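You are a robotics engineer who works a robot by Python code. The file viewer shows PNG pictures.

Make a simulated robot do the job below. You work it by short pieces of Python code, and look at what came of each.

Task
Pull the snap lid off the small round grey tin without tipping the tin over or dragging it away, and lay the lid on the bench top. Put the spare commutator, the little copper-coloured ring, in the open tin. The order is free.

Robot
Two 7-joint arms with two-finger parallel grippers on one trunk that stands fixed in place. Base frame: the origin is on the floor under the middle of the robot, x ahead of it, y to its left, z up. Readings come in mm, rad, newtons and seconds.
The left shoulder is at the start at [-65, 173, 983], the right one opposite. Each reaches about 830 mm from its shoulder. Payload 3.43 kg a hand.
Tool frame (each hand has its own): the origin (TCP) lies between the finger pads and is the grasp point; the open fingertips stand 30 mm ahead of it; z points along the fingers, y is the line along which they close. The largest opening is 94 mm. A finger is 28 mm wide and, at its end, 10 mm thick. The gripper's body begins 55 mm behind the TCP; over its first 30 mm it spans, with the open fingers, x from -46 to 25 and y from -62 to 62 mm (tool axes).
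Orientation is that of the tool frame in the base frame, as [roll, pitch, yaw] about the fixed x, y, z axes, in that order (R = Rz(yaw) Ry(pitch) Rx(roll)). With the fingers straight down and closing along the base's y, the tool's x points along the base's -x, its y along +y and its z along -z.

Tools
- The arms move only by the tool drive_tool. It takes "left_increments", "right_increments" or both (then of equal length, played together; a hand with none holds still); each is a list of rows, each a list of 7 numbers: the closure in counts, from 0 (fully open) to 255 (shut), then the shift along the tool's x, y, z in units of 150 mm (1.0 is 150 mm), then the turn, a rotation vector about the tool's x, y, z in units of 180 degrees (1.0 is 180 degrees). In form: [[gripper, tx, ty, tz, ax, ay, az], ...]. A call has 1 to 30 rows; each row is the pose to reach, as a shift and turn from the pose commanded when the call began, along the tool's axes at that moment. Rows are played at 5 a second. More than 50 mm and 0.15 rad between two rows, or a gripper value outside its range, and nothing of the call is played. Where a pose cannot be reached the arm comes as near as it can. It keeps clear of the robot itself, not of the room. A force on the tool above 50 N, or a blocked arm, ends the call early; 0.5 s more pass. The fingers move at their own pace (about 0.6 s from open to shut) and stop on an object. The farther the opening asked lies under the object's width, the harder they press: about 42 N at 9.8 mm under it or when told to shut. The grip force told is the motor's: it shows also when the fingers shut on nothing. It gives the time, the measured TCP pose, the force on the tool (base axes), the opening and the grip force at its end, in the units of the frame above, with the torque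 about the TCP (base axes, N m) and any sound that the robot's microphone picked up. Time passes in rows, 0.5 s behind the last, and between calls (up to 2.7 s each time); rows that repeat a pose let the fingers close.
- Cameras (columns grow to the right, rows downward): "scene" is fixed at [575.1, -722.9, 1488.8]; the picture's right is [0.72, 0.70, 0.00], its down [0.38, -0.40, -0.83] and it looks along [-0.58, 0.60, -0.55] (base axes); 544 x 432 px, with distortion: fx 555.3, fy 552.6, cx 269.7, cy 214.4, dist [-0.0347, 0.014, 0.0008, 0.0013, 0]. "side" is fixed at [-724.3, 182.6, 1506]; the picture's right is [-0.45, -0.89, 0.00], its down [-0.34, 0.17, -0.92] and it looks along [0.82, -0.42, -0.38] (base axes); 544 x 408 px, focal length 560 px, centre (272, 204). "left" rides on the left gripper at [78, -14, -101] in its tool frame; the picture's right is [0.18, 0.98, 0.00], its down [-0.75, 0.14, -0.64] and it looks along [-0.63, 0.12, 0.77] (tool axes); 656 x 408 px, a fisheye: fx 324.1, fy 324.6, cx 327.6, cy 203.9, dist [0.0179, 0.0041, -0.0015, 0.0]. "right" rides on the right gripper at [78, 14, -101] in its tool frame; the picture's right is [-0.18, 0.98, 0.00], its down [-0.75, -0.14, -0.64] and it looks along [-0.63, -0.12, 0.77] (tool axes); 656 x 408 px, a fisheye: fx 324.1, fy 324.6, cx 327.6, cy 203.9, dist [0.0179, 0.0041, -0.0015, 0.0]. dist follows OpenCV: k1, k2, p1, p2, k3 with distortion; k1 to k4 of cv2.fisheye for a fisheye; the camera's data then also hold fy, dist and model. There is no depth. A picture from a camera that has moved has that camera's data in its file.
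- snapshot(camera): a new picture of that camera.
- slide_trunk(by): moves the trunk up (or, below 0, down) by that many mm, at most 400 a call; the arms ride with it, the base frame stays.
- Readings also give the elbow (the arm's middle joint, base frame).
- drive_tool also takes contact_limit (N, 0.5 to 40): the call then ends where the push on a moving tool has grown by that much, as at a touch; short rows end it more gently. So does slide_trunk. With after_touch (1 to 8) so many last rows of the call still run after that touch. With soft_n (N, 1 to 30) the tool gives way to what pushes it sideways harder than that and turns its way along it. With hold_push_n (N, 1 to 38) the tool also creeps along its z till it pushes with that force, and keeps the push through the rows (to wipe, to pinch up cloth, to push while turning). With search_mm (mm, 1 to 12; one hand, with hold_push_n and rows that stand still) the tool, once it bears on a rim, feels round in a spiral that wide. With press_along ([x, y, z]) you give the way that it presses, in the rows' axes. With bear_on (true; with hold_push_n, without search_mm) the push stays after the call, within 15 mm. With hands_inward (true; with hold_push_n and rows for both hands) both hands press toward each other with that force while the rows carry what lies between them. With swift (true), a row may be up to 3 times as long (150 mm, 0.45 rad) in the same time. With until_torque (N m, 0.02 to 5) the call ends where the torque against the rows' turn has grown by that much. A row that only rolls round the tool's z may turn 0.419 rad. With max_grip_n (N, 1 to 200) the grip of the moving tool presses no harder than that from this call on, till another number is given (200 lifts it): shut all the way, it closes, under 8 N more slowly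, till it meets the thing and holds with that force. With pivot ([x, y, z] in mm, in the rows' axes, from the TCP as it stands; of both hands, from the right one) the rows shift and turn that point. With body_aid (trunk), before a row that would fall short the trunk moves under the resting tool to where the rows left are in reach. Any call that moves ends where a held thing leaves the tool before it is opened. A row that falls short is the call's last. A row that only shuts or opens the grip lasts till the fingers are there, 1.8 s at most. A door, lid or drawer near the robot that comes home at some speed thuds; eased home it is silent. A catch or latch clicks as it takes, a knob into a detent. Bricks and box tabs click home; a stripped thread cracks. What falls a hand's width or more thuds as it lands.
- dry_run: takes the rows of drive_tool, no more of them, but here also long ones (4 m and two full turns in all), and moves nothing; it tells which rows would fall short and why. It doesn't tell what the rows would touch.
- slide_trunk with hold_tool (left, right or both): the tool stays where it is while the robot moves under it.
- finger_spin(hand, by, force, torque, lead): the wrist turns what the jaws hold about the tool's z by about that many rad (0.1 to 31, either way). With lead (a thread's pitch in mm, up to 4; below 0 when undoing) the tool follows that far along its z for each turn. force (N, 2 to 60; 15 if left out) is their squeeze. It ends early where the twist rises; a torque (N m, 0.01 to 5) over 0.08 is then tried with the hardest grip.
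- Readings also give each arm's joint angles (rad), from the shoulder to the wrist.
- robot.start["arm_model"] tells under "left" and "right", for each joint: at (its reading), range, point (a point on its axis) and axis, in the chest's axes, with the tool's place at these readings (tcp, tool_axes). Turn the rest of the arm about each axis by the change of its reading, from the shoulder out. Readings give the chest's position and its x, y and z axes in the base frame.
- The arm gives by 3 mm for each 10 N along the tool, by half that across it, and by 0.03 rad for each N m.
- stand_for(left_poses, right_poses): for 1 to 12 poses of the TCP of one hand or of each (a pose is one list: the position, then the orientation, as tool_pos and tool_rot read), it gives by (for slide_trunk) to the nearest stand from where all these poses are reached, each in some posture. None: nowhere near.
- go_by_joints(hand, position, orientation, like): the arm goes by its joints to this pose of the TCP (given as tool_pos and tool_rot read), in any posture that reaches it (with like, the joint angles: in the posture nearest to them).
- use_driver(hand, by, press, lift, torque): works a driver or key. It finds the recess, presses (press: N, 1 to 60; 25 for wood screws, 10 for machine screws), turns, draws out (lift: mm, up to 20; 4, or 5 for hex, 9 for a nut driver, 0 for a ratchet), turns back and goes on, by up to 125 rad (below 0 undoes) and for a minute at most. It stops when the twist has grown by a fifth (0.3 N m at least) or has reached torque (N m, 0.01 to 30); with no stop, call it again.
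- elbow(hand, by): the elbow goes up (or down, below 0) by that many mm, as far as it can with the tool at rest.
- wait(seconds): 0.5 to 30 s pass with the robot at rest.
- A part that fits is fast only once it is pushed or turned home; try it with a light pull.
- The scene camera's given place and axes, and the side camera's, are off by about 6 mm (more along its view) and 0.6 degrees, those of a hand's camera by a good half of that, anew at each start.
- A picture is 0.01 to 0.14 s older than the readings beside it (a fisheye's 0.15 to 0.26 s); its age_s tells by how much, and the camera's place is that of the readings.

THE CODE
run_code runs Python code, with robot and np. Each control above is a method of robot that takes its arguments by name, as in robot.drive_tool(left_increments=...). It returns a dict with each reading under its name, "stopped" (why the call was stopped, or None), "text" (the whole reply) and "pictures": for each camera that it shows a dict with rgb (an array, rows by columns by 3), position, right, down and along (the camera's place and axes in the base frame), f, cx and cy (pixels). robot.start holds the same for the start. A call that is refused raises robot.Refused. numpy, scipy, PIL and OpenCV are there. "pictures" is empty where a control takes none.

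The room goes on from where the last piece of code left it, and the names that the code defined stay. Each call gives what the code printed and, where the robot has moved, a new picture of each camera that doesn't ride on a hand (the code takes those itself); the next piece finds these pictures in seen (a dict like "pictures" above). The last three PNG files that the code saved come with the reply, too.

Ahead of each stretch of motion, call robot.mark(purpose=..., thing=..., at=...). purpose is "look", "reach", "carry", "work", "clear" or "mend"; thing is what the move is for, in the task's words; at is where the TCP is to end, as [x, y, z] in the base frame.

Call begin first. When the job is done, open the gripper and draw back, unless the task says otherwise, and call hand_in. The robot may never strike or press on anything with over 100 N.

Request:
begin()

```text
The code runs in /workdir/runs/start0.
t: 0.0
left_tool_pos: [291.3, -57.2, 1140.5]
left_tool_rot: [-3.139, 0.0, 3.141]
left_ft_force: [-0.6, 0.3, -0.1]
left_wrist_torque: [0.0, -0.03, 0.0]
left_opening: 93.9
left_gripper_force: 0.0
left_joint angles: [-0.862, 0.429, 0.031, 1.155, -0.358, 1.724, 0.838]
left_elbow: [89.0, 153.6, 1268.5]
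right_tool_pos: [282.6, -323.3, 1162.9]
right_tool_rot: [3.141, 0.0, -3.141]
right_ft_force: [0.5, -0.5, 0.2]
right_wrist_torque: [-0.01, 0.01, -0.03]
right_opening: 94.0
right_gripper_force: 0.0
right_joint angles: [0.03, -0.063, 0.052, 1.283, -0.353, 1.751, -0.098]
right_elbow: [-3.9, -283.6, 1282.7]
trunk travel left (down, up): [-261.0, 74.0]
chest position: [-94.2, 0.0, 988.5]
chest axes: [[0.9876, -0.0002, -0.1567], [0.0002, 1.0, 0.0], [0.1567, 0.0, 0.9876]]
at 0 s; pictures: scene, side
```

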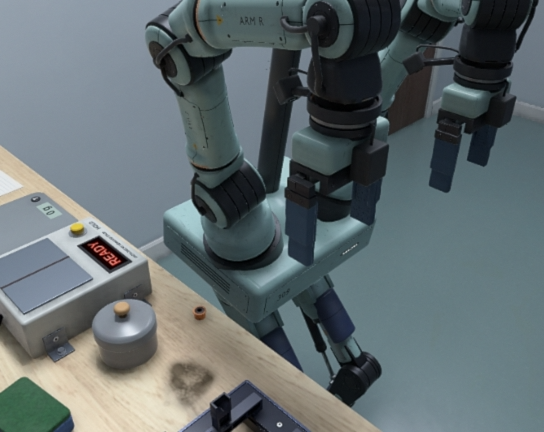

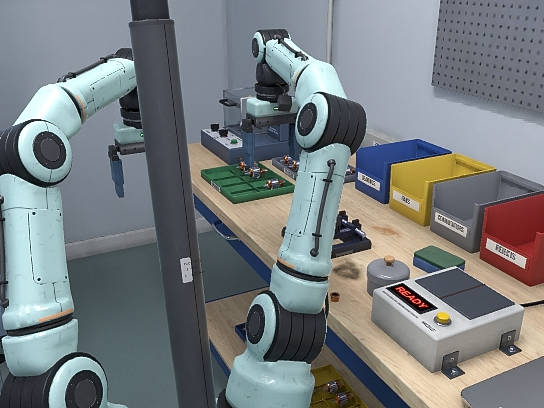

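```python
from PIL import Image
import cv2
print(robot.start.keys())
print(robot.start['arm_model'])
P={}
for c in ['scene','side','left','right']:
    r=robot.snapshot(camera=c)
    P[c]=r['pictures'][c]
    print(c,{k:v for k,v in P[c].items() if k!='rgb'})
def save(p,name,box=None,s=2):
    im=Image.fromarray(p['rgb'] if isinstance(p,dict) else p)
    if box: im=im.crop(box)
    im=im.resize((int(im.width*s),int(im.height*s)),Image.BICUBIC); im.save(name)
save(P['left'],'l.png');save(P['right'],'r.png');save(P['scene'],'s.png',(0,200,300,432),4)
```

```text
dict_keys(['stopped', 'text', 't', 'left_tool_pos', 'left_tool_rot', 'left_ft_force', 'left_wrist_torque', 'left_opening', 'left_gripper_force', 'left_joint angles', 'left_elbow', 'right_tool_pos', 'right_tool_rot', 'right_ft_force', 'right_wrist_torque', 'right_opening', 'right_gripper_force', 'right_joint angles', 'right_elbow', 'trunk travel left (down, up)', 'chest position', 'chest axes', 'pictures', 'arm_model'])
{'left': {'at': [-0.86254, 0.42883, 0.03124, 1.15506, -0.35849, 1.72386, 0.83863], 'range': [[-2.25147, 2.25147], [-1.46608, 2.05949], [-2.56563, 2.56563], [0.03491, 2.56563], [-2.86234, 2.86234], [-2.00713, 2.00713], [-3.00197, 3.00197]], 'point': [[30.0, 119.2, -148.5], [30.0, 173.4, 0.0], [56.2, 174.9, 93.1], [137.3, 149.6, 305.2], [197.8, 91.7, 362.8], [325.0, -57.1, 414.3], [336.0, -57.1, 345.1]], 'axis': [[0.0, 0.3429, 0.9394], [0.7595, 0.611, -0.223], [-0.2704, -0.0152, -0.9626], [0.7777, 0.5859, -0.2277], [-0.6284, 0.7351, -0.2546], [0.7347, 0.6684, 0.1165], [-0.157, 0.0005, 0.9876]], 'slides': [False, False, False, False, False, False, False], 'tcp': [357.2, -57.2, 211.8], 'tool_axes': [[-0.9876, 0.0002, -0.157], [0.0002, 1.0, -0.0004], [0.157, -0.0005, -0.9876]]}, 'right': {'at': [0.02932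, -0.06248, 0.05253, 1.28299, -0.35186, 1.75039, -0.09756], 'range': [[-2.25147, 2.25147], [-1.46608, 2.05949], [-2.56563, 2.56563], [0.03491, 2.56563], [-2.86234, 2.86234], [-2.00713, 2.00713], [-3.00197, 3.00197]], 'point': [[30.0, -119.2, -148.5], [30.0, -173.4, 0.0], [24.0, -206.4, 90.7], [45.3, -283.2, 304.8], [122.5, -303.9, 367.5], [312.6, -323.4, 434.3], [323.6, -323.4, 365.2]], 'axis': [[0.0, 0.3429, -0.9394], [0.0292, 0.939, 0.3428], [-0.0624, -0.3405, 0.9382], [-0.0232, 0.9402, 0.3397], [0.939, -0.0961, 0.3301], [0.0964, 0.9952, 0.0154], [0.1569, 0.0001, -0.9876]], 'slides': [False, False, False, False, False, False, False], 'tcp': [344.7, -323.4, 231.9], 'tool_axes': [[-0.9876, 0.0002, -0.1569], [0.0002, 1.0, 0.0001], [0.1569, 0.0001, -0.9876]]}}
scene {'position': array([ 575.1, -722.9, 1488.8]), 'right': array([0.7172, 0.6969, 0.    ]), 'down': array([ 0.3845, -0.3958, -0.834 ]), 'along': array([-0.5812,  0.5981, -0.5518]), 'f': 555.3, 'cx': 269.7, 'cy': 214.4, 'fy': 552.6, 'dist': array([-0.0347,  0.014 ,  0.0008,  0.0013,  0.    ]), 'model': 'radial', 'age_s': 0.092}
side {'position': array([-724.3,  182.6, 1506. ]), 'right': array([-0.4527, -0.8916,  0.    ]), 'down': array([-0.3421,  0.1737, -0.9235]), 'along': array([ 0.8234, -0.4181, -0.3836]), 'f': 560.5, 'cx': 272.0, 'cy': 204.0, 'age_s': 0.105}
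left {'position': array([ 214.4,  -71.6, 1241.9]), 'right': array([-0.1835,  0.983 , -0.0013]), 'down': array([0.7529, 0.1415, 0.6428]), 'along': array([ 0.632 ,  0.117 , -0.7661]), 'f': 324.1, 'cx': 327.6, 'cy': 203.9, 'fy': 324.6, 'dist': array([ 0.0179,  0.0041, -0.0015,  0.    ]), 'model': 'fisheye', 'age_s': 0.231}
right {'position': array([ 204.9, -309.6, 1263.6]), 'right': array([ 1.831e-01,  9.831e-01, -1.000e-04]), 'down': array([ 0.7533, -0.1402,  0.6426]), 'along': array([ 0.6318, -0.1178, -0.7662]), 'f': 324.1, 'cx': 327.6, 'cy': 203.9, 'fy': 324.6, 'dist': array([ 0.0179,  0.0041, -0.0015,  0.    ]), 'model': 'fisheye', 'age_s': 0.199}
at 0 s; pictures: l.png, r.png, s.png
```

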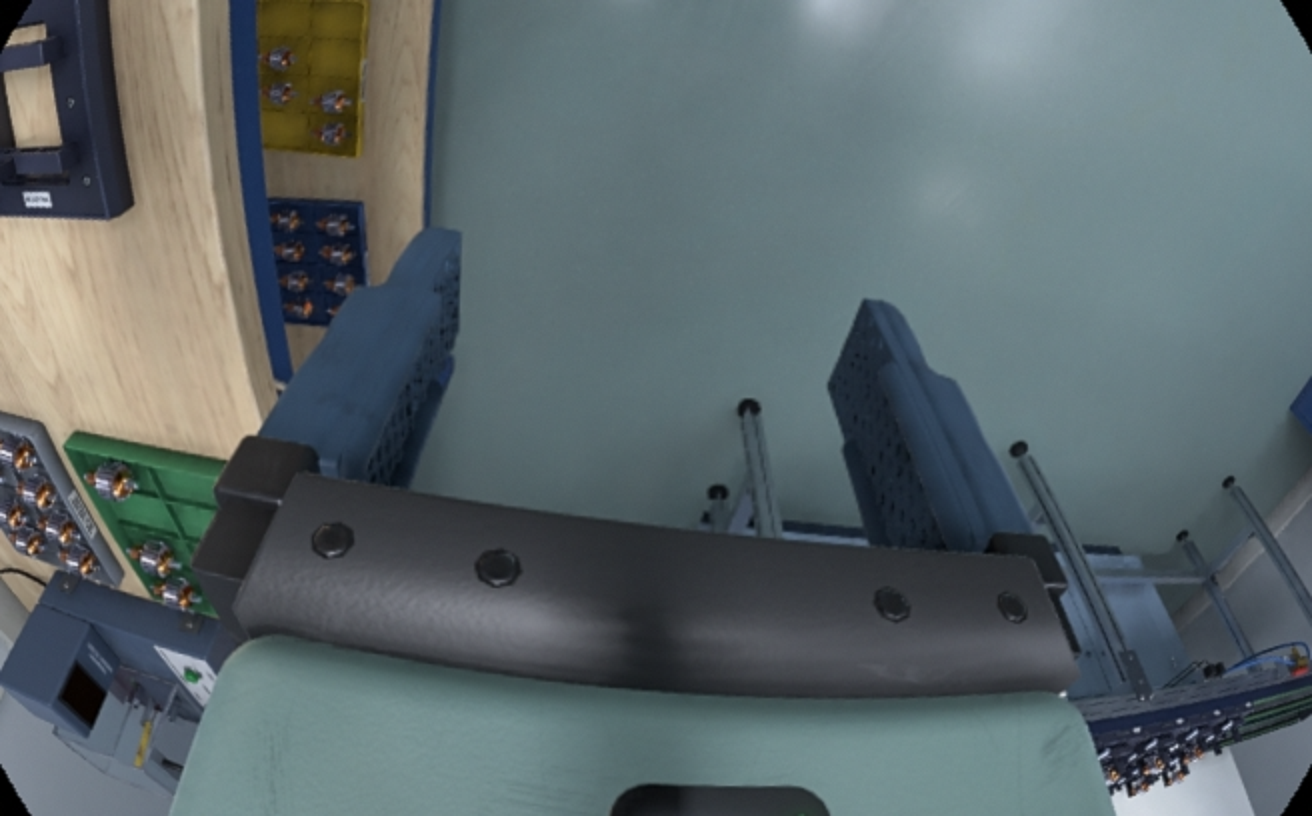

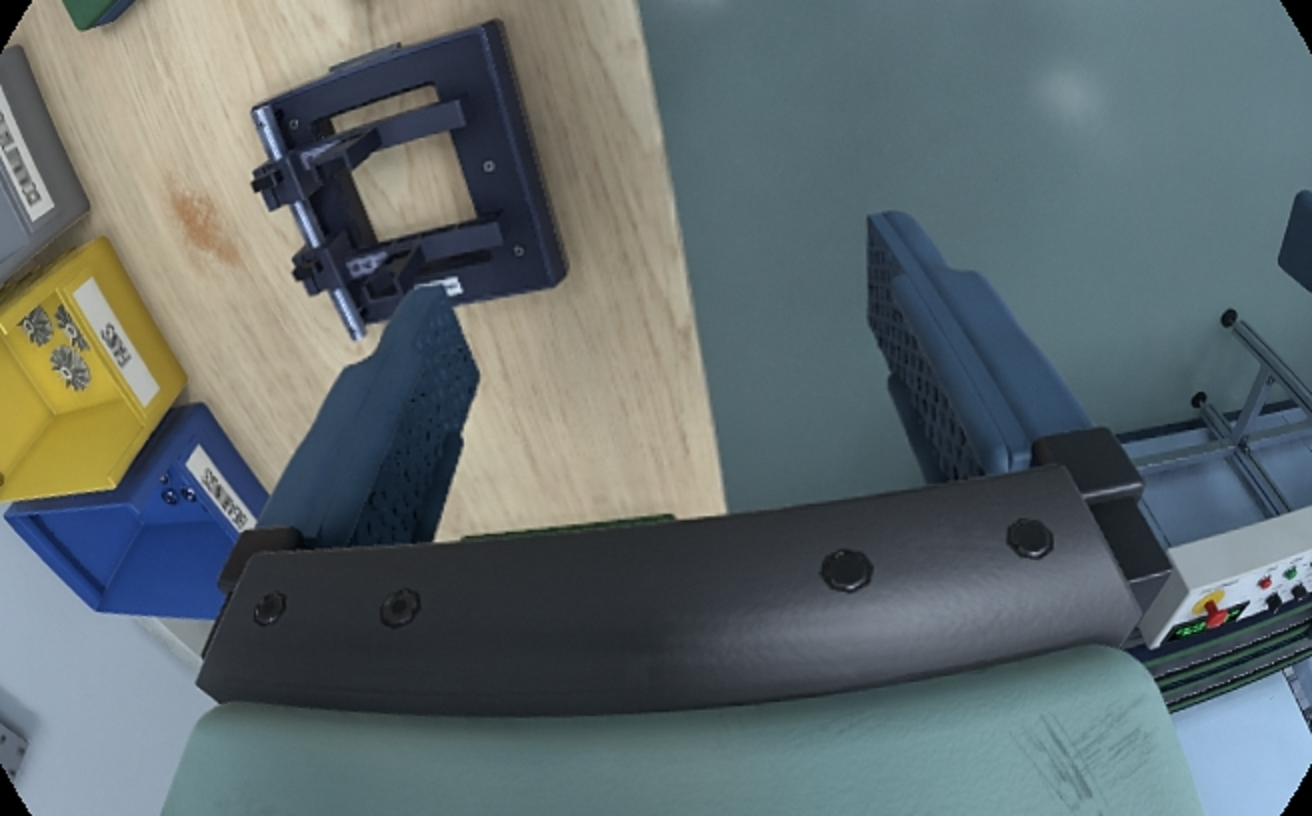

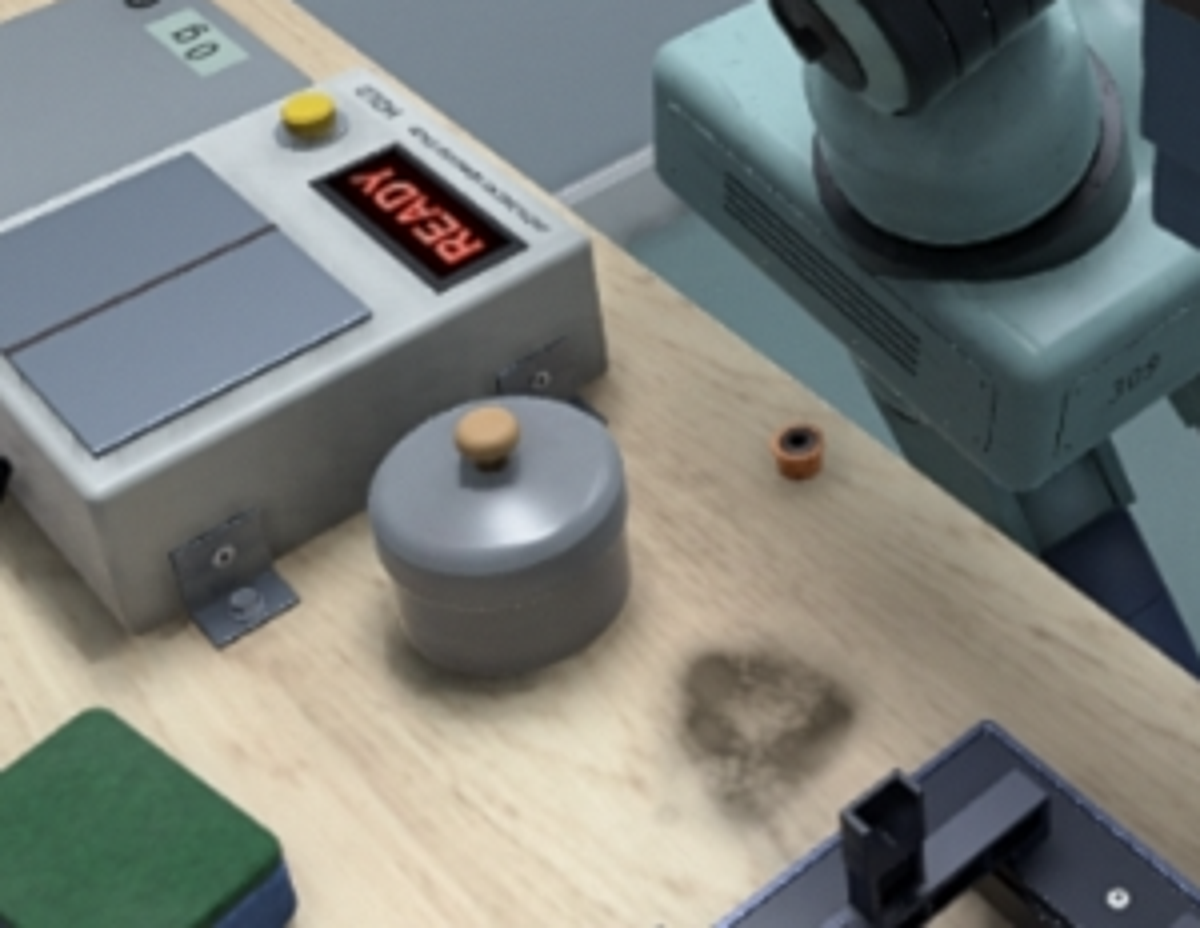

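```python
def avg(c,n=8):
    ps=[robot.snapshot(camera=c)['pictures'][c] for i in range(n)]
    p=dict(ps[-1]); p['rgb']=np.mean([q['rgb'].astype(float) for q in ps],0).round().astype(np.uint8); return p
S=avg('scene');D=avg('side')
from PIL import ImageDraw
def zoom(p,name,box,s=8,step=10,pts=None,gamma=1.0):
    a=(255*(p['rgb']/255.)**gamma).astype(np.uint8)
    im=Image.fromarray(a).crop(box); im=im.resize((im.width*s,im.height*s),Image.BICUBIC)
    d=ImageDraw.Draw(im)
    for x in range((box[0]//step+1)*step,box[2],step):
        X=(x-box[0]+.5)*s; d.line([(X,0),(X,8)],fill='yellow'); d.text((X+2,8),str(x),fill='yellow')
    for y in range((box[1]//step+1)*step,box[3],step):
        Y=(y-box[1]+.5)*s; d.line([(0,Y),(8,Y)],fill='yellow'); d.text((10,Y-4),str(y),fill='yellow')
    if pts is not None:
        for (u,v) in pts:
            X=(u-box[0]+.5)*s;Y=(v-box[1]+.5)*s; d.ellipse([X-1,Y-1,X+1,Y+1],fill='red')
    im.save(name)
zoom(S,'s.png',(80,280,220,390),8)
zoom(D,'d.png',(315,225,445,325),9)
save(D,'dfull.png',None,2.5)
```

```text
at 0 s; pictures: s.png, d.png, dfull.png
```

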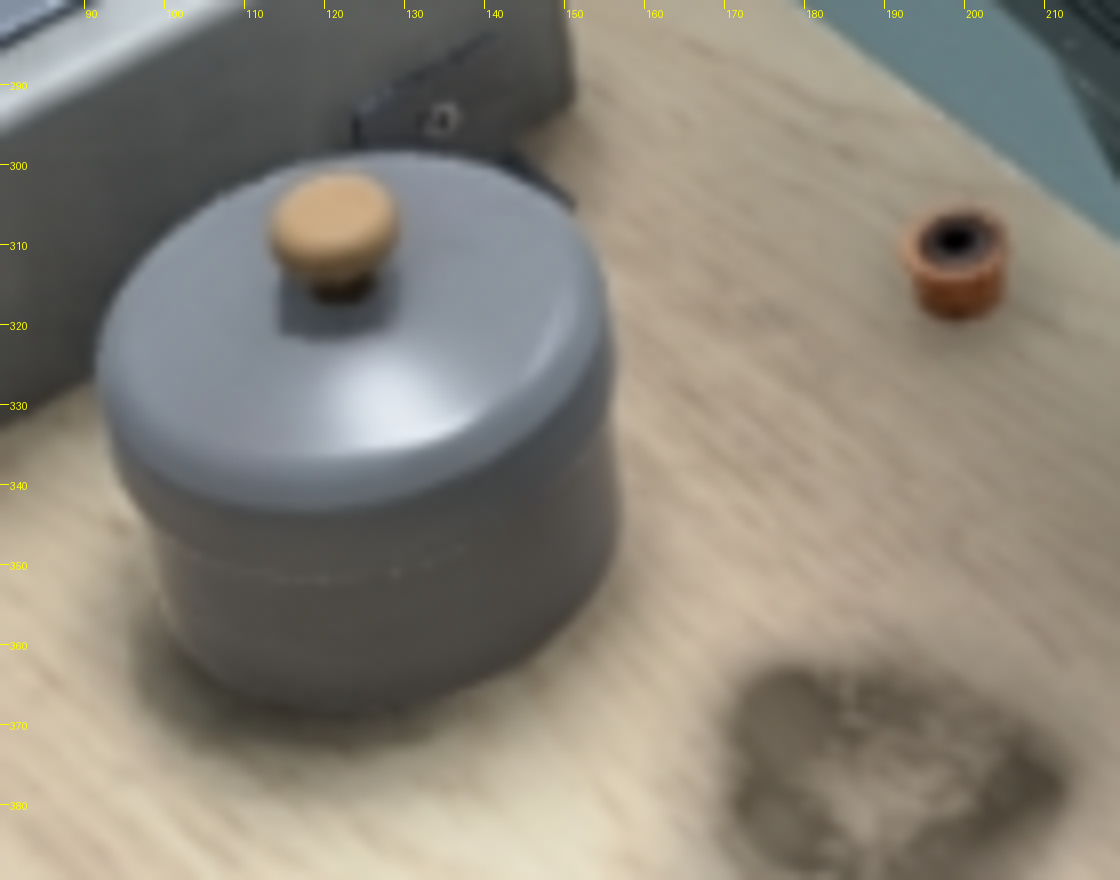

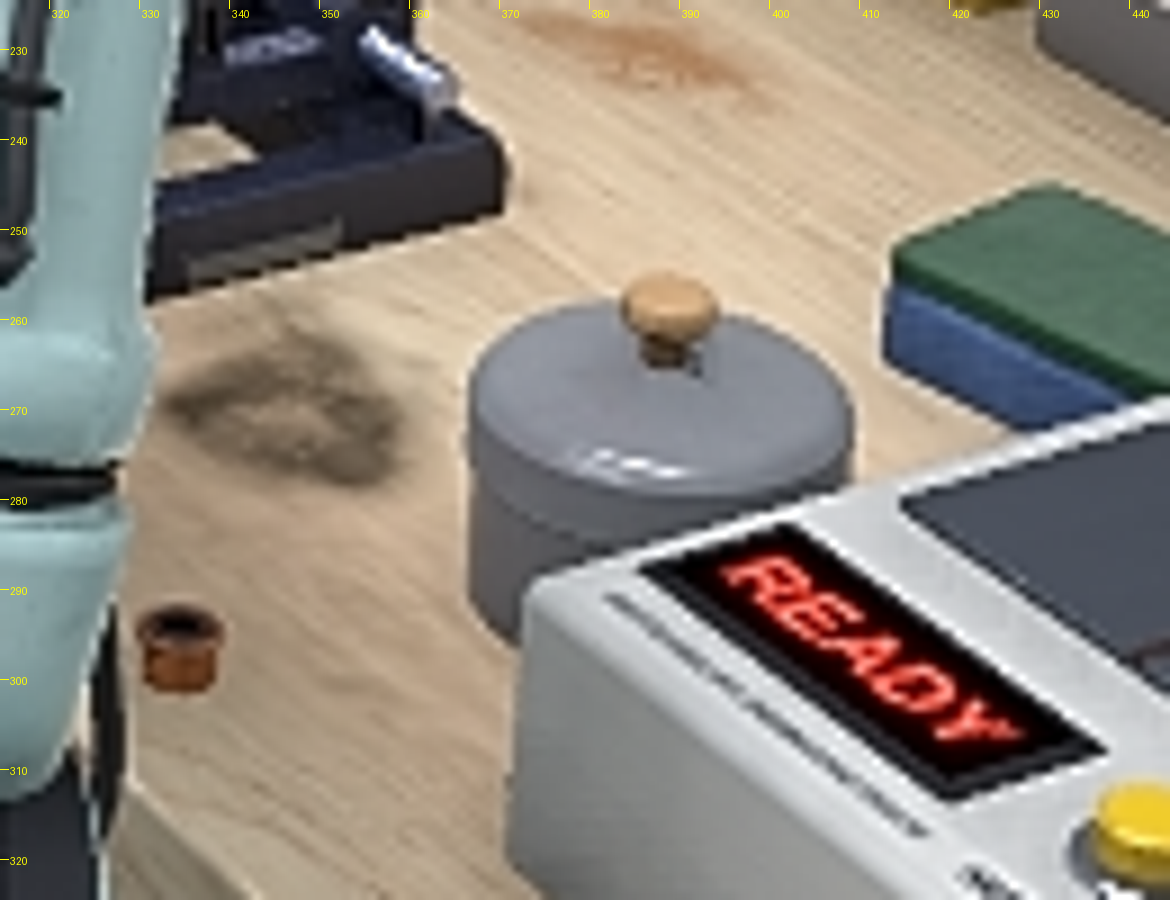

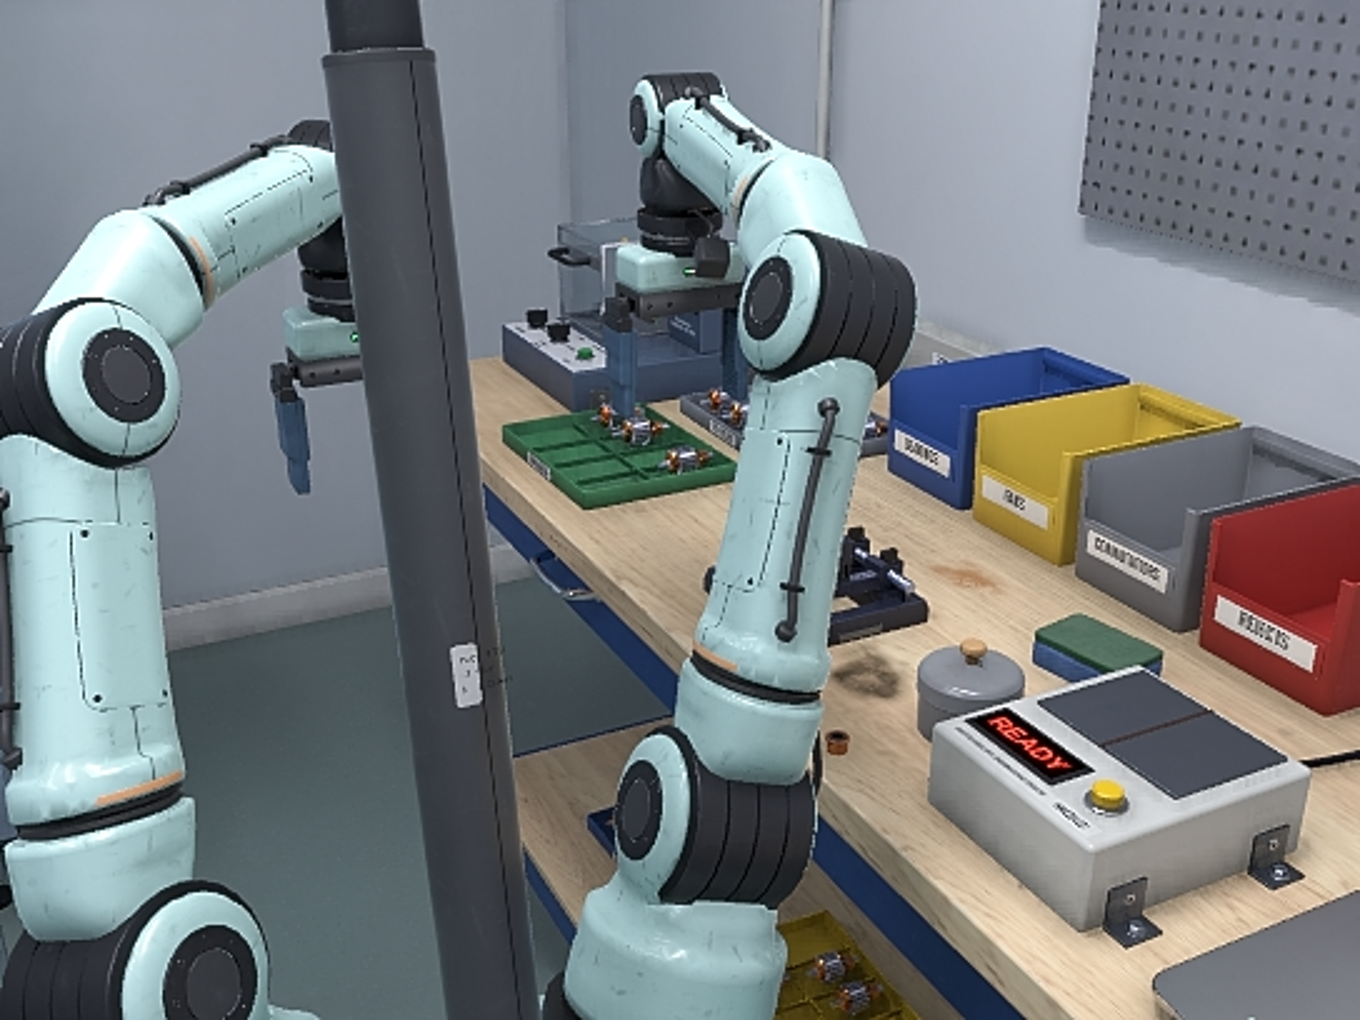

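```python
def Kof(p): return np.array([[p['f'],0,p['cx']],[0,p.get('fy',p['f']),p['cy']],[0,0,1.]])
def Rof(p):
    M=np.array([p['right'],p['down'],p['along']],float); u,s,vt=np.linalg.svd(M); return u@vt
def ray(p,uv):
    x=np.array([[uv]],float);K=Kof(p)
    if p.get('model')=='fisheye': n=cv2.fisheye.undistortPoints(x,K,np.array(p['dist'],float))[0,0]
    elif 'dist' in p: n=cv2.undistortPoints(x,K,np.array(p['dist'],float))[0,0]
    else: n=np.array([(uv[0]-p['cx'])/p['f'],(uv[1]-p['cy'])/p['f']])
    d=Rof(p).T@np.array([n[0],n[1],1]); return np.array(p['position'],float),d/np.linalg.norm(d)
def proj(p,X):
    X=np.atleast_2d(np.array(X,float)); c=(X-p['position'])@Rof(p).T;K=Kof(p)
    if p.get('model')=='fisheye':
        r=np.hypot(c[:,0],c[:,1]);th=np.arctan2(r,c[:,2]);k=p['dist']
        td=th*(1+k[0]*th**2+k[1]*th**4+k[2]*th**6+k[3]*th**8)
        return np.c_[K[0,0]*td*c[:,0]/r+K[0,2],K[1,1]*td*c[:,1]/r+K[1,2]]
    return cv2.projectPoints(c,np.zeros(3),np.zeros(3),K,np.array(p.get('dist',np.zeros(5)),float))[0][:,0]
def tri(*obs):
    A=np.zeros((3,3));b=np.zeros(3);rs=[ray(p,uv) for p,uv in obs]
    for o,d in rs:
        M=np.eye(3)-np.outer(d,d);A+=M;b+=M@o
    X=np.linalg.solve(A,b)
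    return X.round(1),[round(float(np.linalg.norm(np.cross(X-o,d))),1) for o,d in rs]
def onz(p,uv,z):
    o,d=ray(p,uv); return (o+d*(z-o[2])/d[2]).round(1)
print('knob',tri((S,(121.3,306.5)),(D,(389,257.8))))
print('ring top',tri((S,(199,309.6)),(D,(334.4,293.7))))
print('button',tri((S,(77,227.5)),(D,(442.3,315.5))))
print('tester corner',tri((S,(147,259)),(D,(373.5,289.5))))
R0=P['right']
for z in [830,840,850,860,870]:
    print(z,'ring base',onz(S,(199.3,315.5),z),onz(D,(334.4,299.5),z),'stain',onz(S,(190,380),z),onz(D,(347,270),z))
```

```text
knob (array([  51.6, -470.2,  979.9]), [1.7, 1.7])
ring top (array([  74.7, -360.5,  915.4]), [1.2, 1.2])
button (array([-154.4, -418.3,  983.1]), [2.0, 2.0])
tester corner (array([ -19.8, -380. ,  970.6]), [2.2, 2.2])
830 ring base [  12.4 -314.3  830. ] [ 168.8 -426.9  830. ] stain [ 108.  -412.1  830. ] [ 267.7 -527.1  830. ]
840 ring base [  20.9 -320.5  840. ] [ 155.6 -417.9  840. ] stain [ 115.1 -416.8  840. ] [ 253.  -516.6  840. ]
850 ring base [  29.4 -326.7  850. ] [ 142.4 -408.9  850. ] stain [ 122.2 -421.5  850. ] [ 238.4 -506.1  850. ]
860 ring base [  38.  -332.9  860. ] [ 129.2 -399.9  860. ] stain [ 129.3 -426.2  860. ] [ 223.7 -495.6  860. ]
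870 ring base [  46.5 -339.1  870. ] [ 116.  -390.8  870. ] stain [ 136.4 -431.   870. ] [ 209.  -485.1  870. ]
at 0 s; pictures: none, as the robot has not moved
```

```python
for z in [895,900,905,910]:
    print(z,'ring base',onz(S,(199.3,315.5),z),onz(D,(334.4,299.5),z),'stain',onz(S,(190,380),z),onz(D,(347,270),z))
def ortho(p,z,xr=(-250,450),yr=(-750,-250),s=1.6):
    xs=np.arange(xr[0],xr[1],1/s);ys=np.arange(yr[1],yr[0],-1/s)
    X,Y=np.meshgrid(xs,ys);uv=proj(p,np.c_[X.ravel(),Y.ravel(),np.full(X.size,z)]).astype(np.float32)
    im=cv2.remap(p['rgb'],uv[:,0].reshape(X.shape),uv[:,1].reshape(X.shape),cv2.INTER_CUBIC)
    im=Image.fromarray(im);d=ImageDraw.Draw(im)
    for x in range(xr[0],xr[1],50):
        d.text(((x-xr[0])*s+2,0),str(x),fill='yellow')
        for y in range(yr[0],yr[1],50):
            u,v=(x-xr[0])*s,(yr[1]-y)*s; d.line([(u-3,v),(u+3,v)],fill='red');d.line([(u,v-3),(u,v+3)],fill='red')
    for y in range(yr[0],yr[1],50): d.text((0,(yr[1]-y)*s-10),str(y),fill='yellow')
    return im
ortho(S,903).save('a.png');ortho(D,903).save('b.png');ortho(R0,903).save('c.png')
```

```text
895 ring base [  67.9 -354.6  895. ] [  82.9 -368.3  895. ] stain [ 154.1 -442.7  895. ] [ 172.3 -458.9  895. ]
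900 ring base [  72.2 -357.7  900. ] [  76.3 -363.8  900. ] stain [ 157.6 -445.1  900. ] [ 165.  -453.6  900. ]
905 ring base [  76.4 -360.8  905. ] [  69.7 -359.3  905. ] stain [ 161.2 -447.5  905. ] [ 157.7 -448.4  905. ]
910 ring base [  80.7 -363.9  910. ] [  63.1 -354.8  910. ] stain [ 164.7 -449.8  910. ] [ 150.3 -443.1  910. ]
at 0 s; pictures: a.png, b.png, c.png
```

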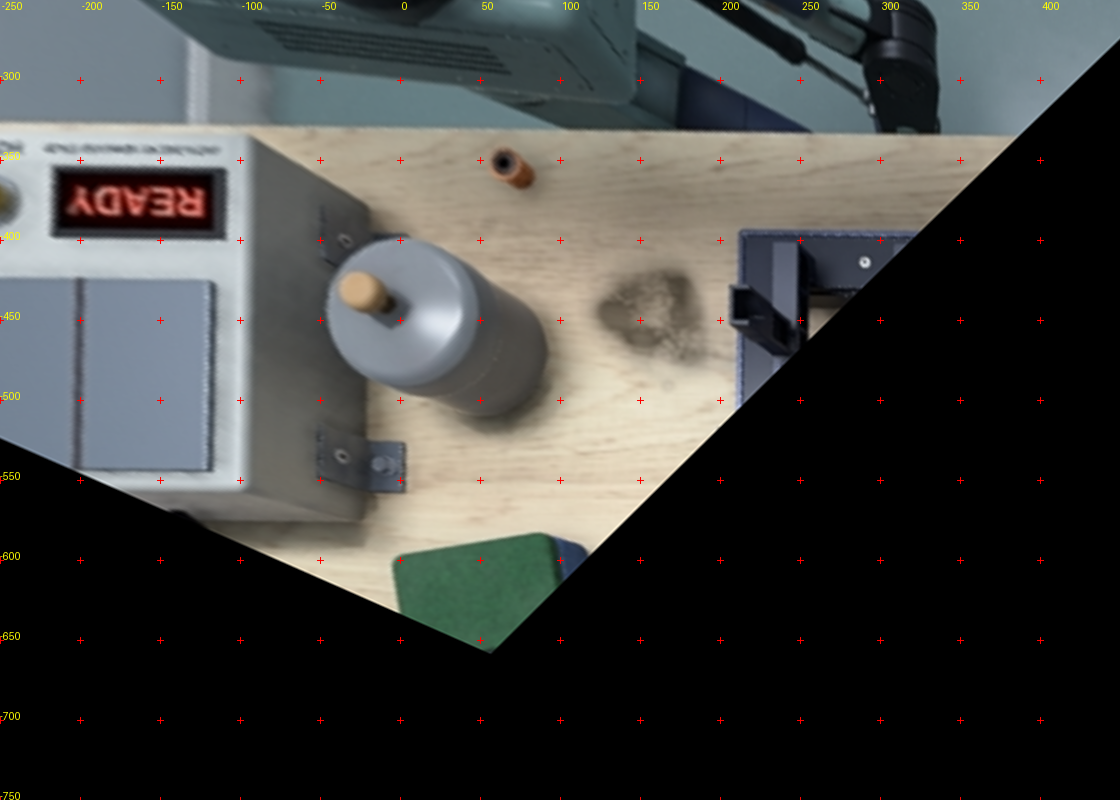

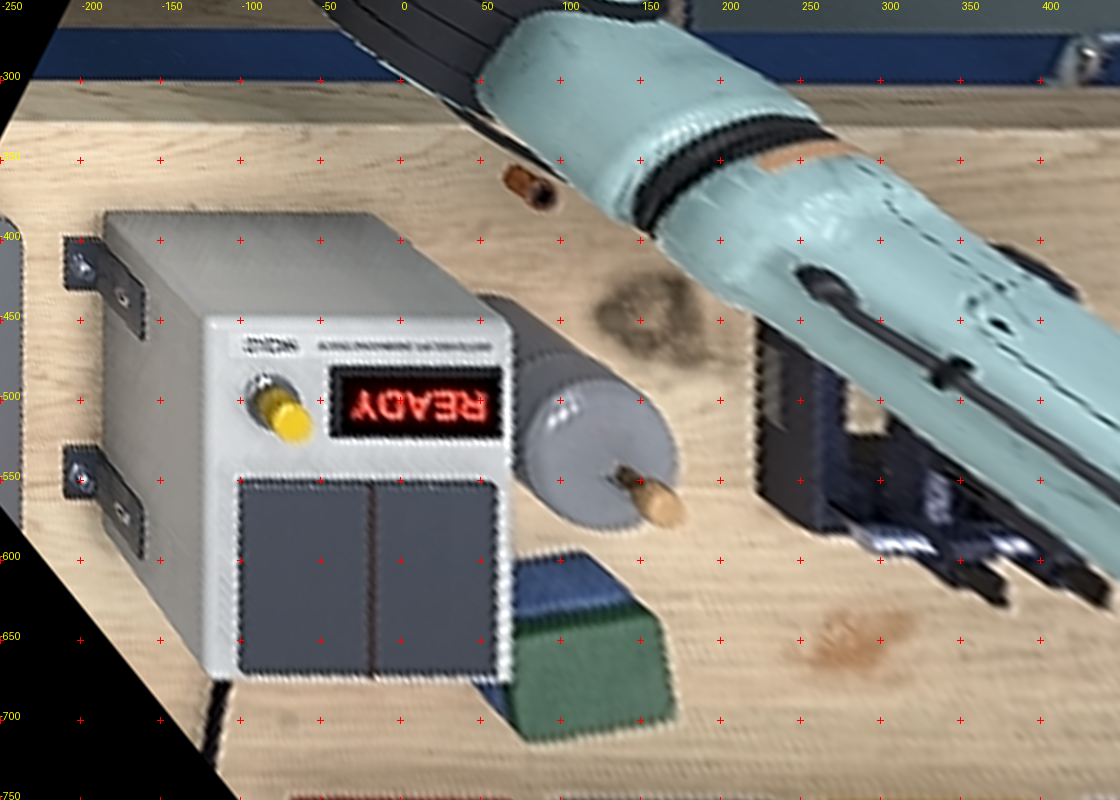

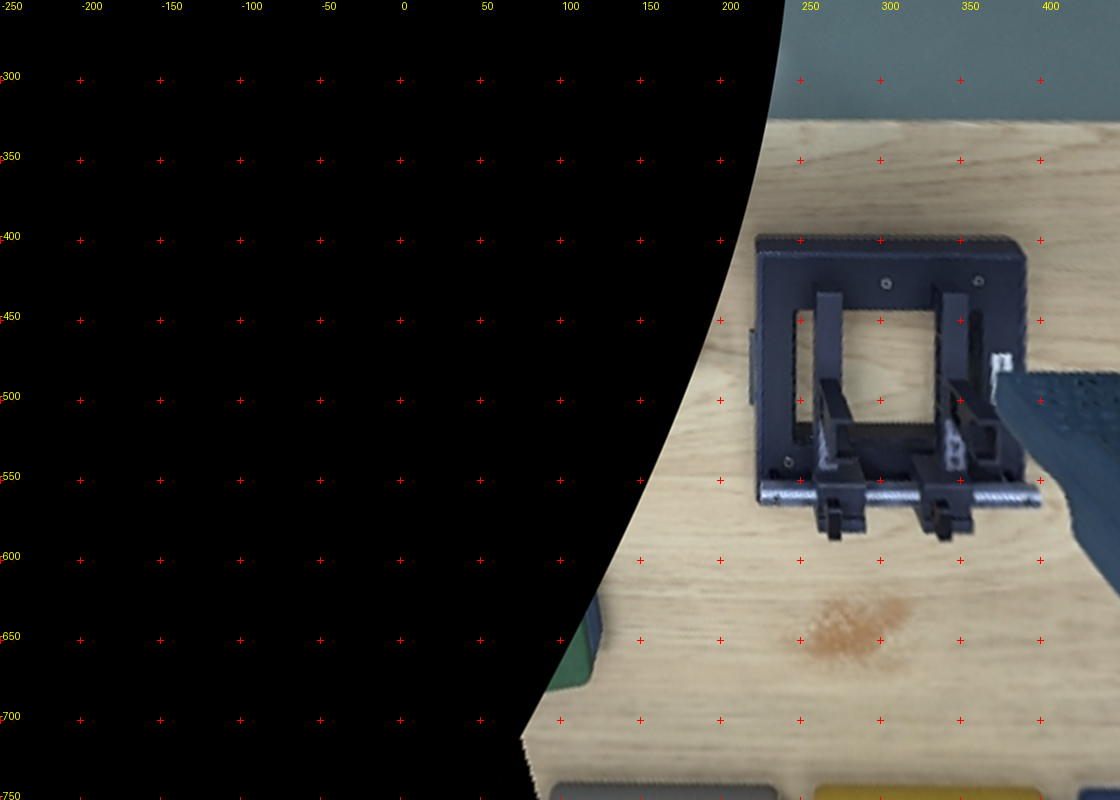

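```python
S=avg('scene',24);D=avg('side',24)
def circ(c,r,z,n=72):
    t=np.linspace(0,2*np.pi,n,endpoint=False);return np.c_[c[0]+r*np.cos(t),c[1]+r*np.sin(t),np.full(n,z)]
cS=onz(S,(121.3,306.5),980);cD=onz(D,(389,257.8),980);print(cS,cD)
prof=[(39.5,903),(41.5,939),(41.5,953),(10,976)]
zoom(S,'s.png',(80,285,170,380),11,pts=np.vstack([proj(S,circ(cS,r,z)) for r,z in prof]),gamma=.7)
zoom(D,'d.png',(355,245,420,305),16,pts=np.vstack([proj(D,circ(cD,r,z)) for r,z in prof]),gamma=.8)
zoom(S,'g.png',(260,0,544,280),4,step=20,gamma=.6)
```

```text
[  53. -469.  980.] [  51.  -471.8  980. ]
at 0 s; pictures: s.png, d.png, g.png
```

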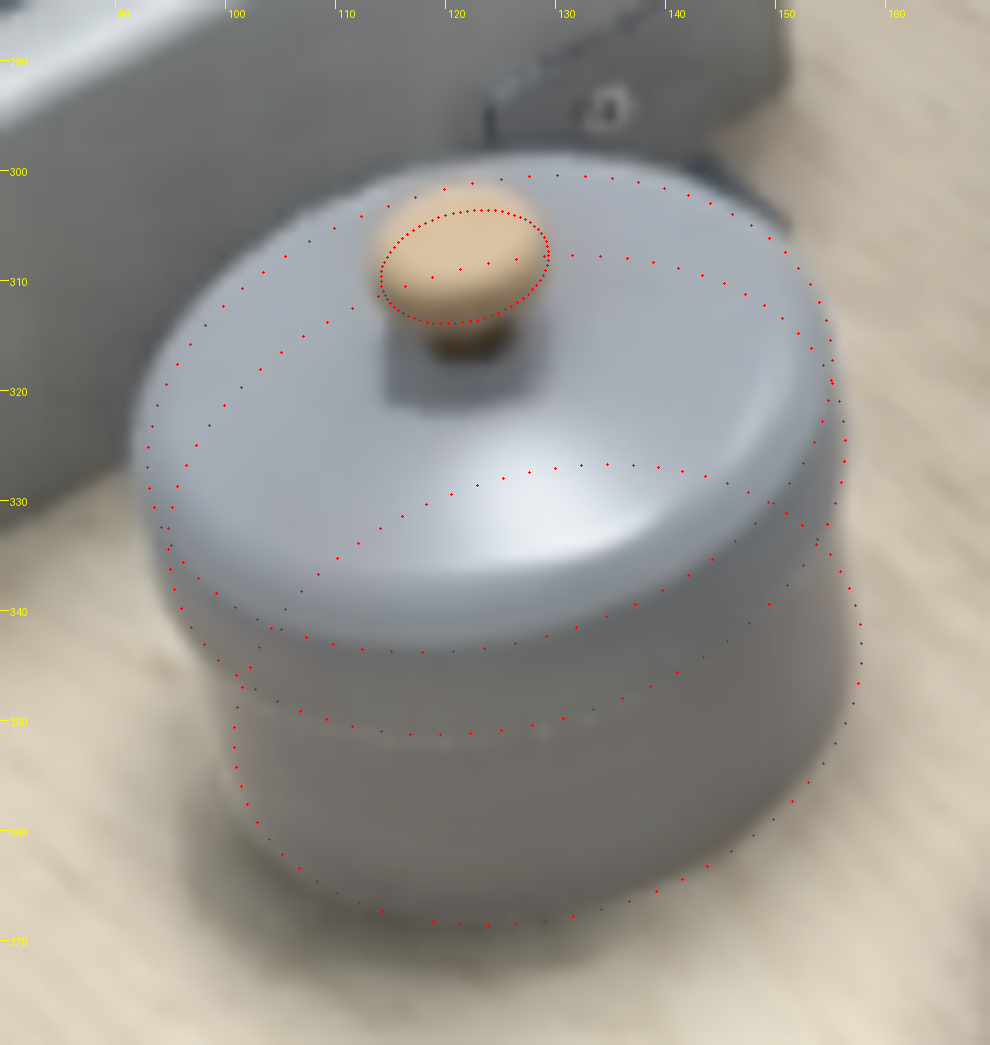

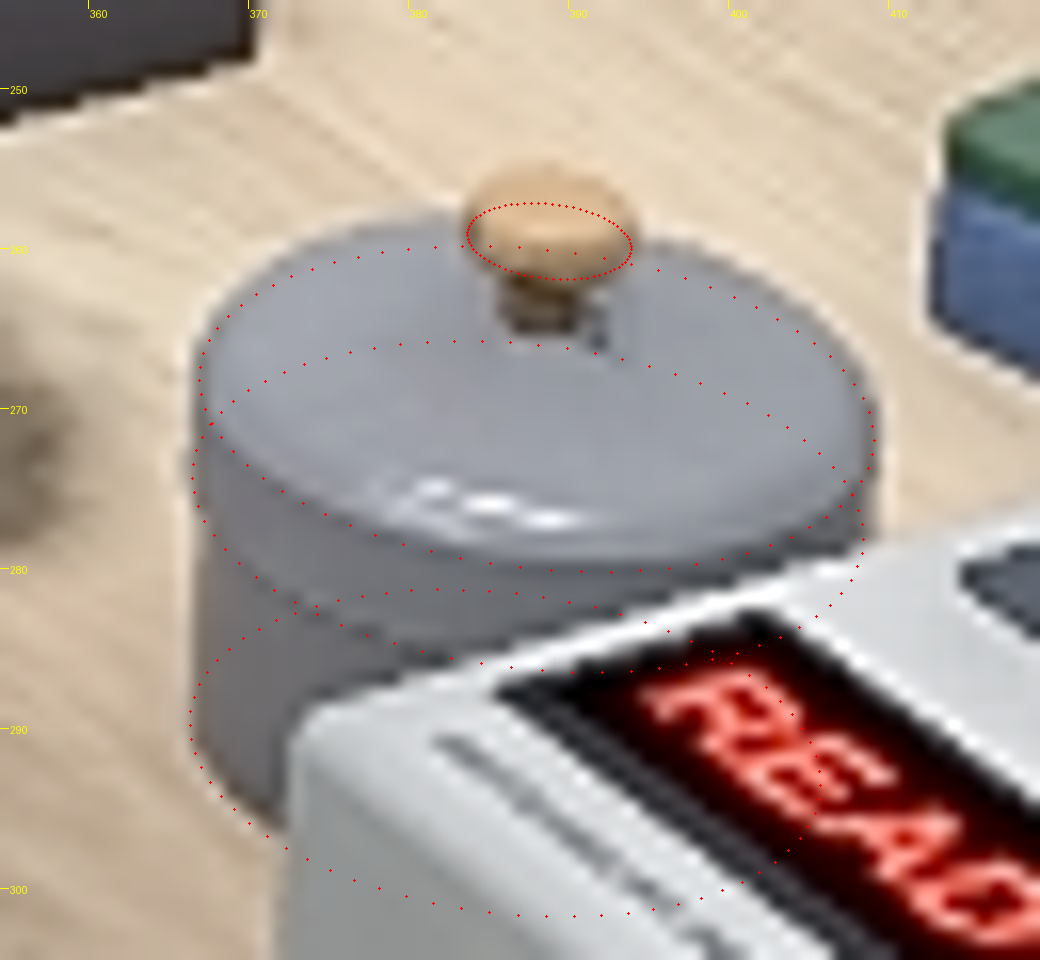

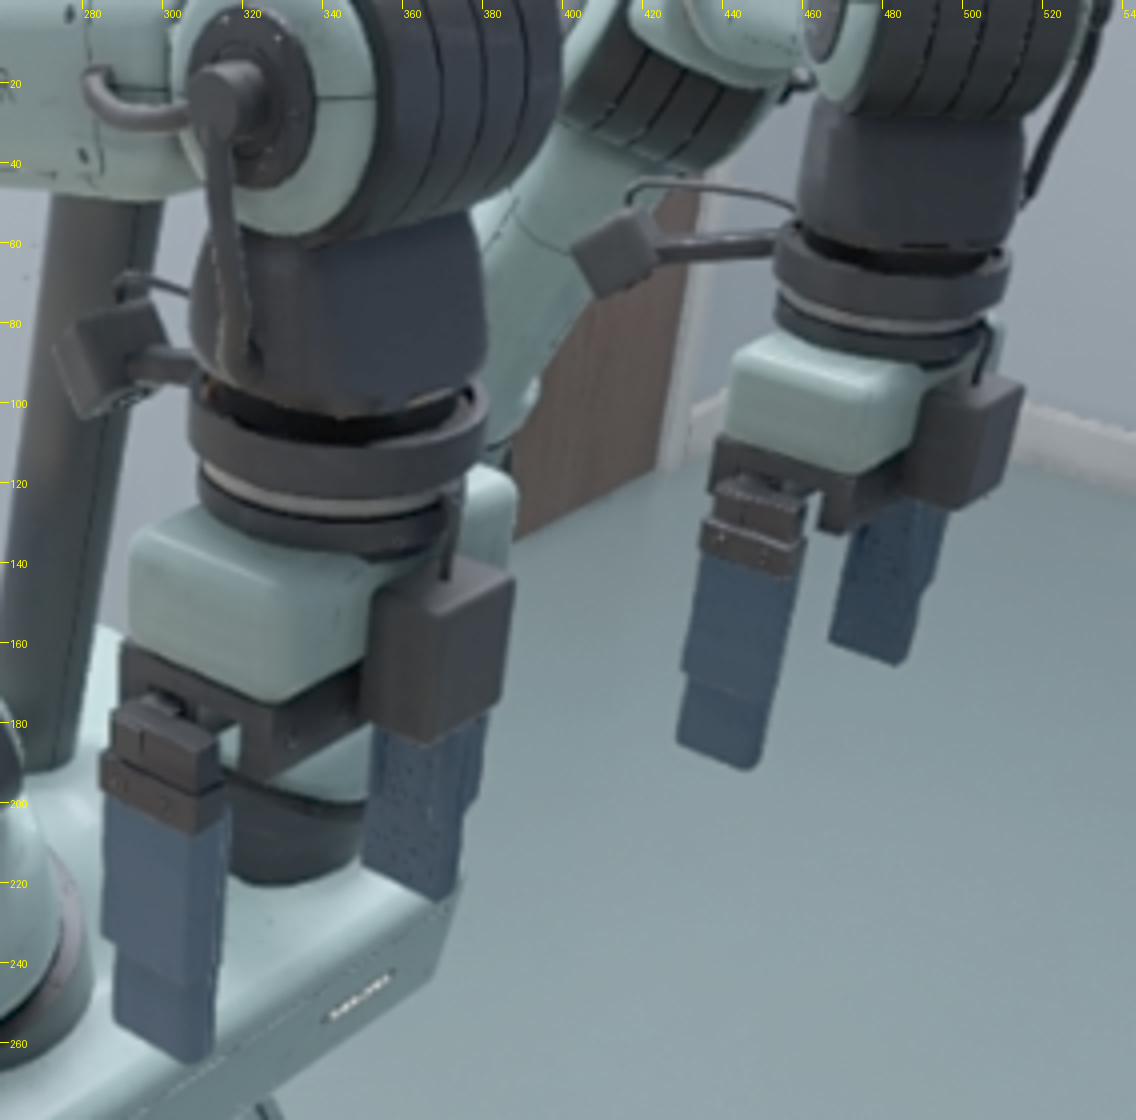

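```python
from scipy.spatial.transform import Rotation as Ro, Slerp
st=robot.start
def pose(r,h): return np.array(r[h+'_tool_pos'],float),Ro.from_euler('xyz',r[h+'_tool_rot']).as_matrix()
def gpts(r,h):
    p,R=pose(r,h);L=[]
    for sy in(-1,1):
        for x in(-14,14):
            for y in(47,57): L.append((x,sy*y,30))
            L.append((x,sy*62,-55))
        for x in(-25,25): L.append((x,sy*50,-70))
        L.append((-46,sy*17,-70))
    return p+np.array(L)@R.T
G=np.vstack([gpts(st,'left'),gpts(st,'right')])
zoom(S,'g.png',(270,100,400,275),7,step=10,gamma=.6,pts=proj(S,G))
zoom(S,'g2.png',(395,40,525,200),7,step=10,gamma=.6,pts=proj(S,G))
zoom(D,'g3.png',(95,70,315,210),6,step=10,gamma=.7,pts=proj(D,G))
```

```text
at 0 s; pictures: g.png, g2.png, g3.png
```

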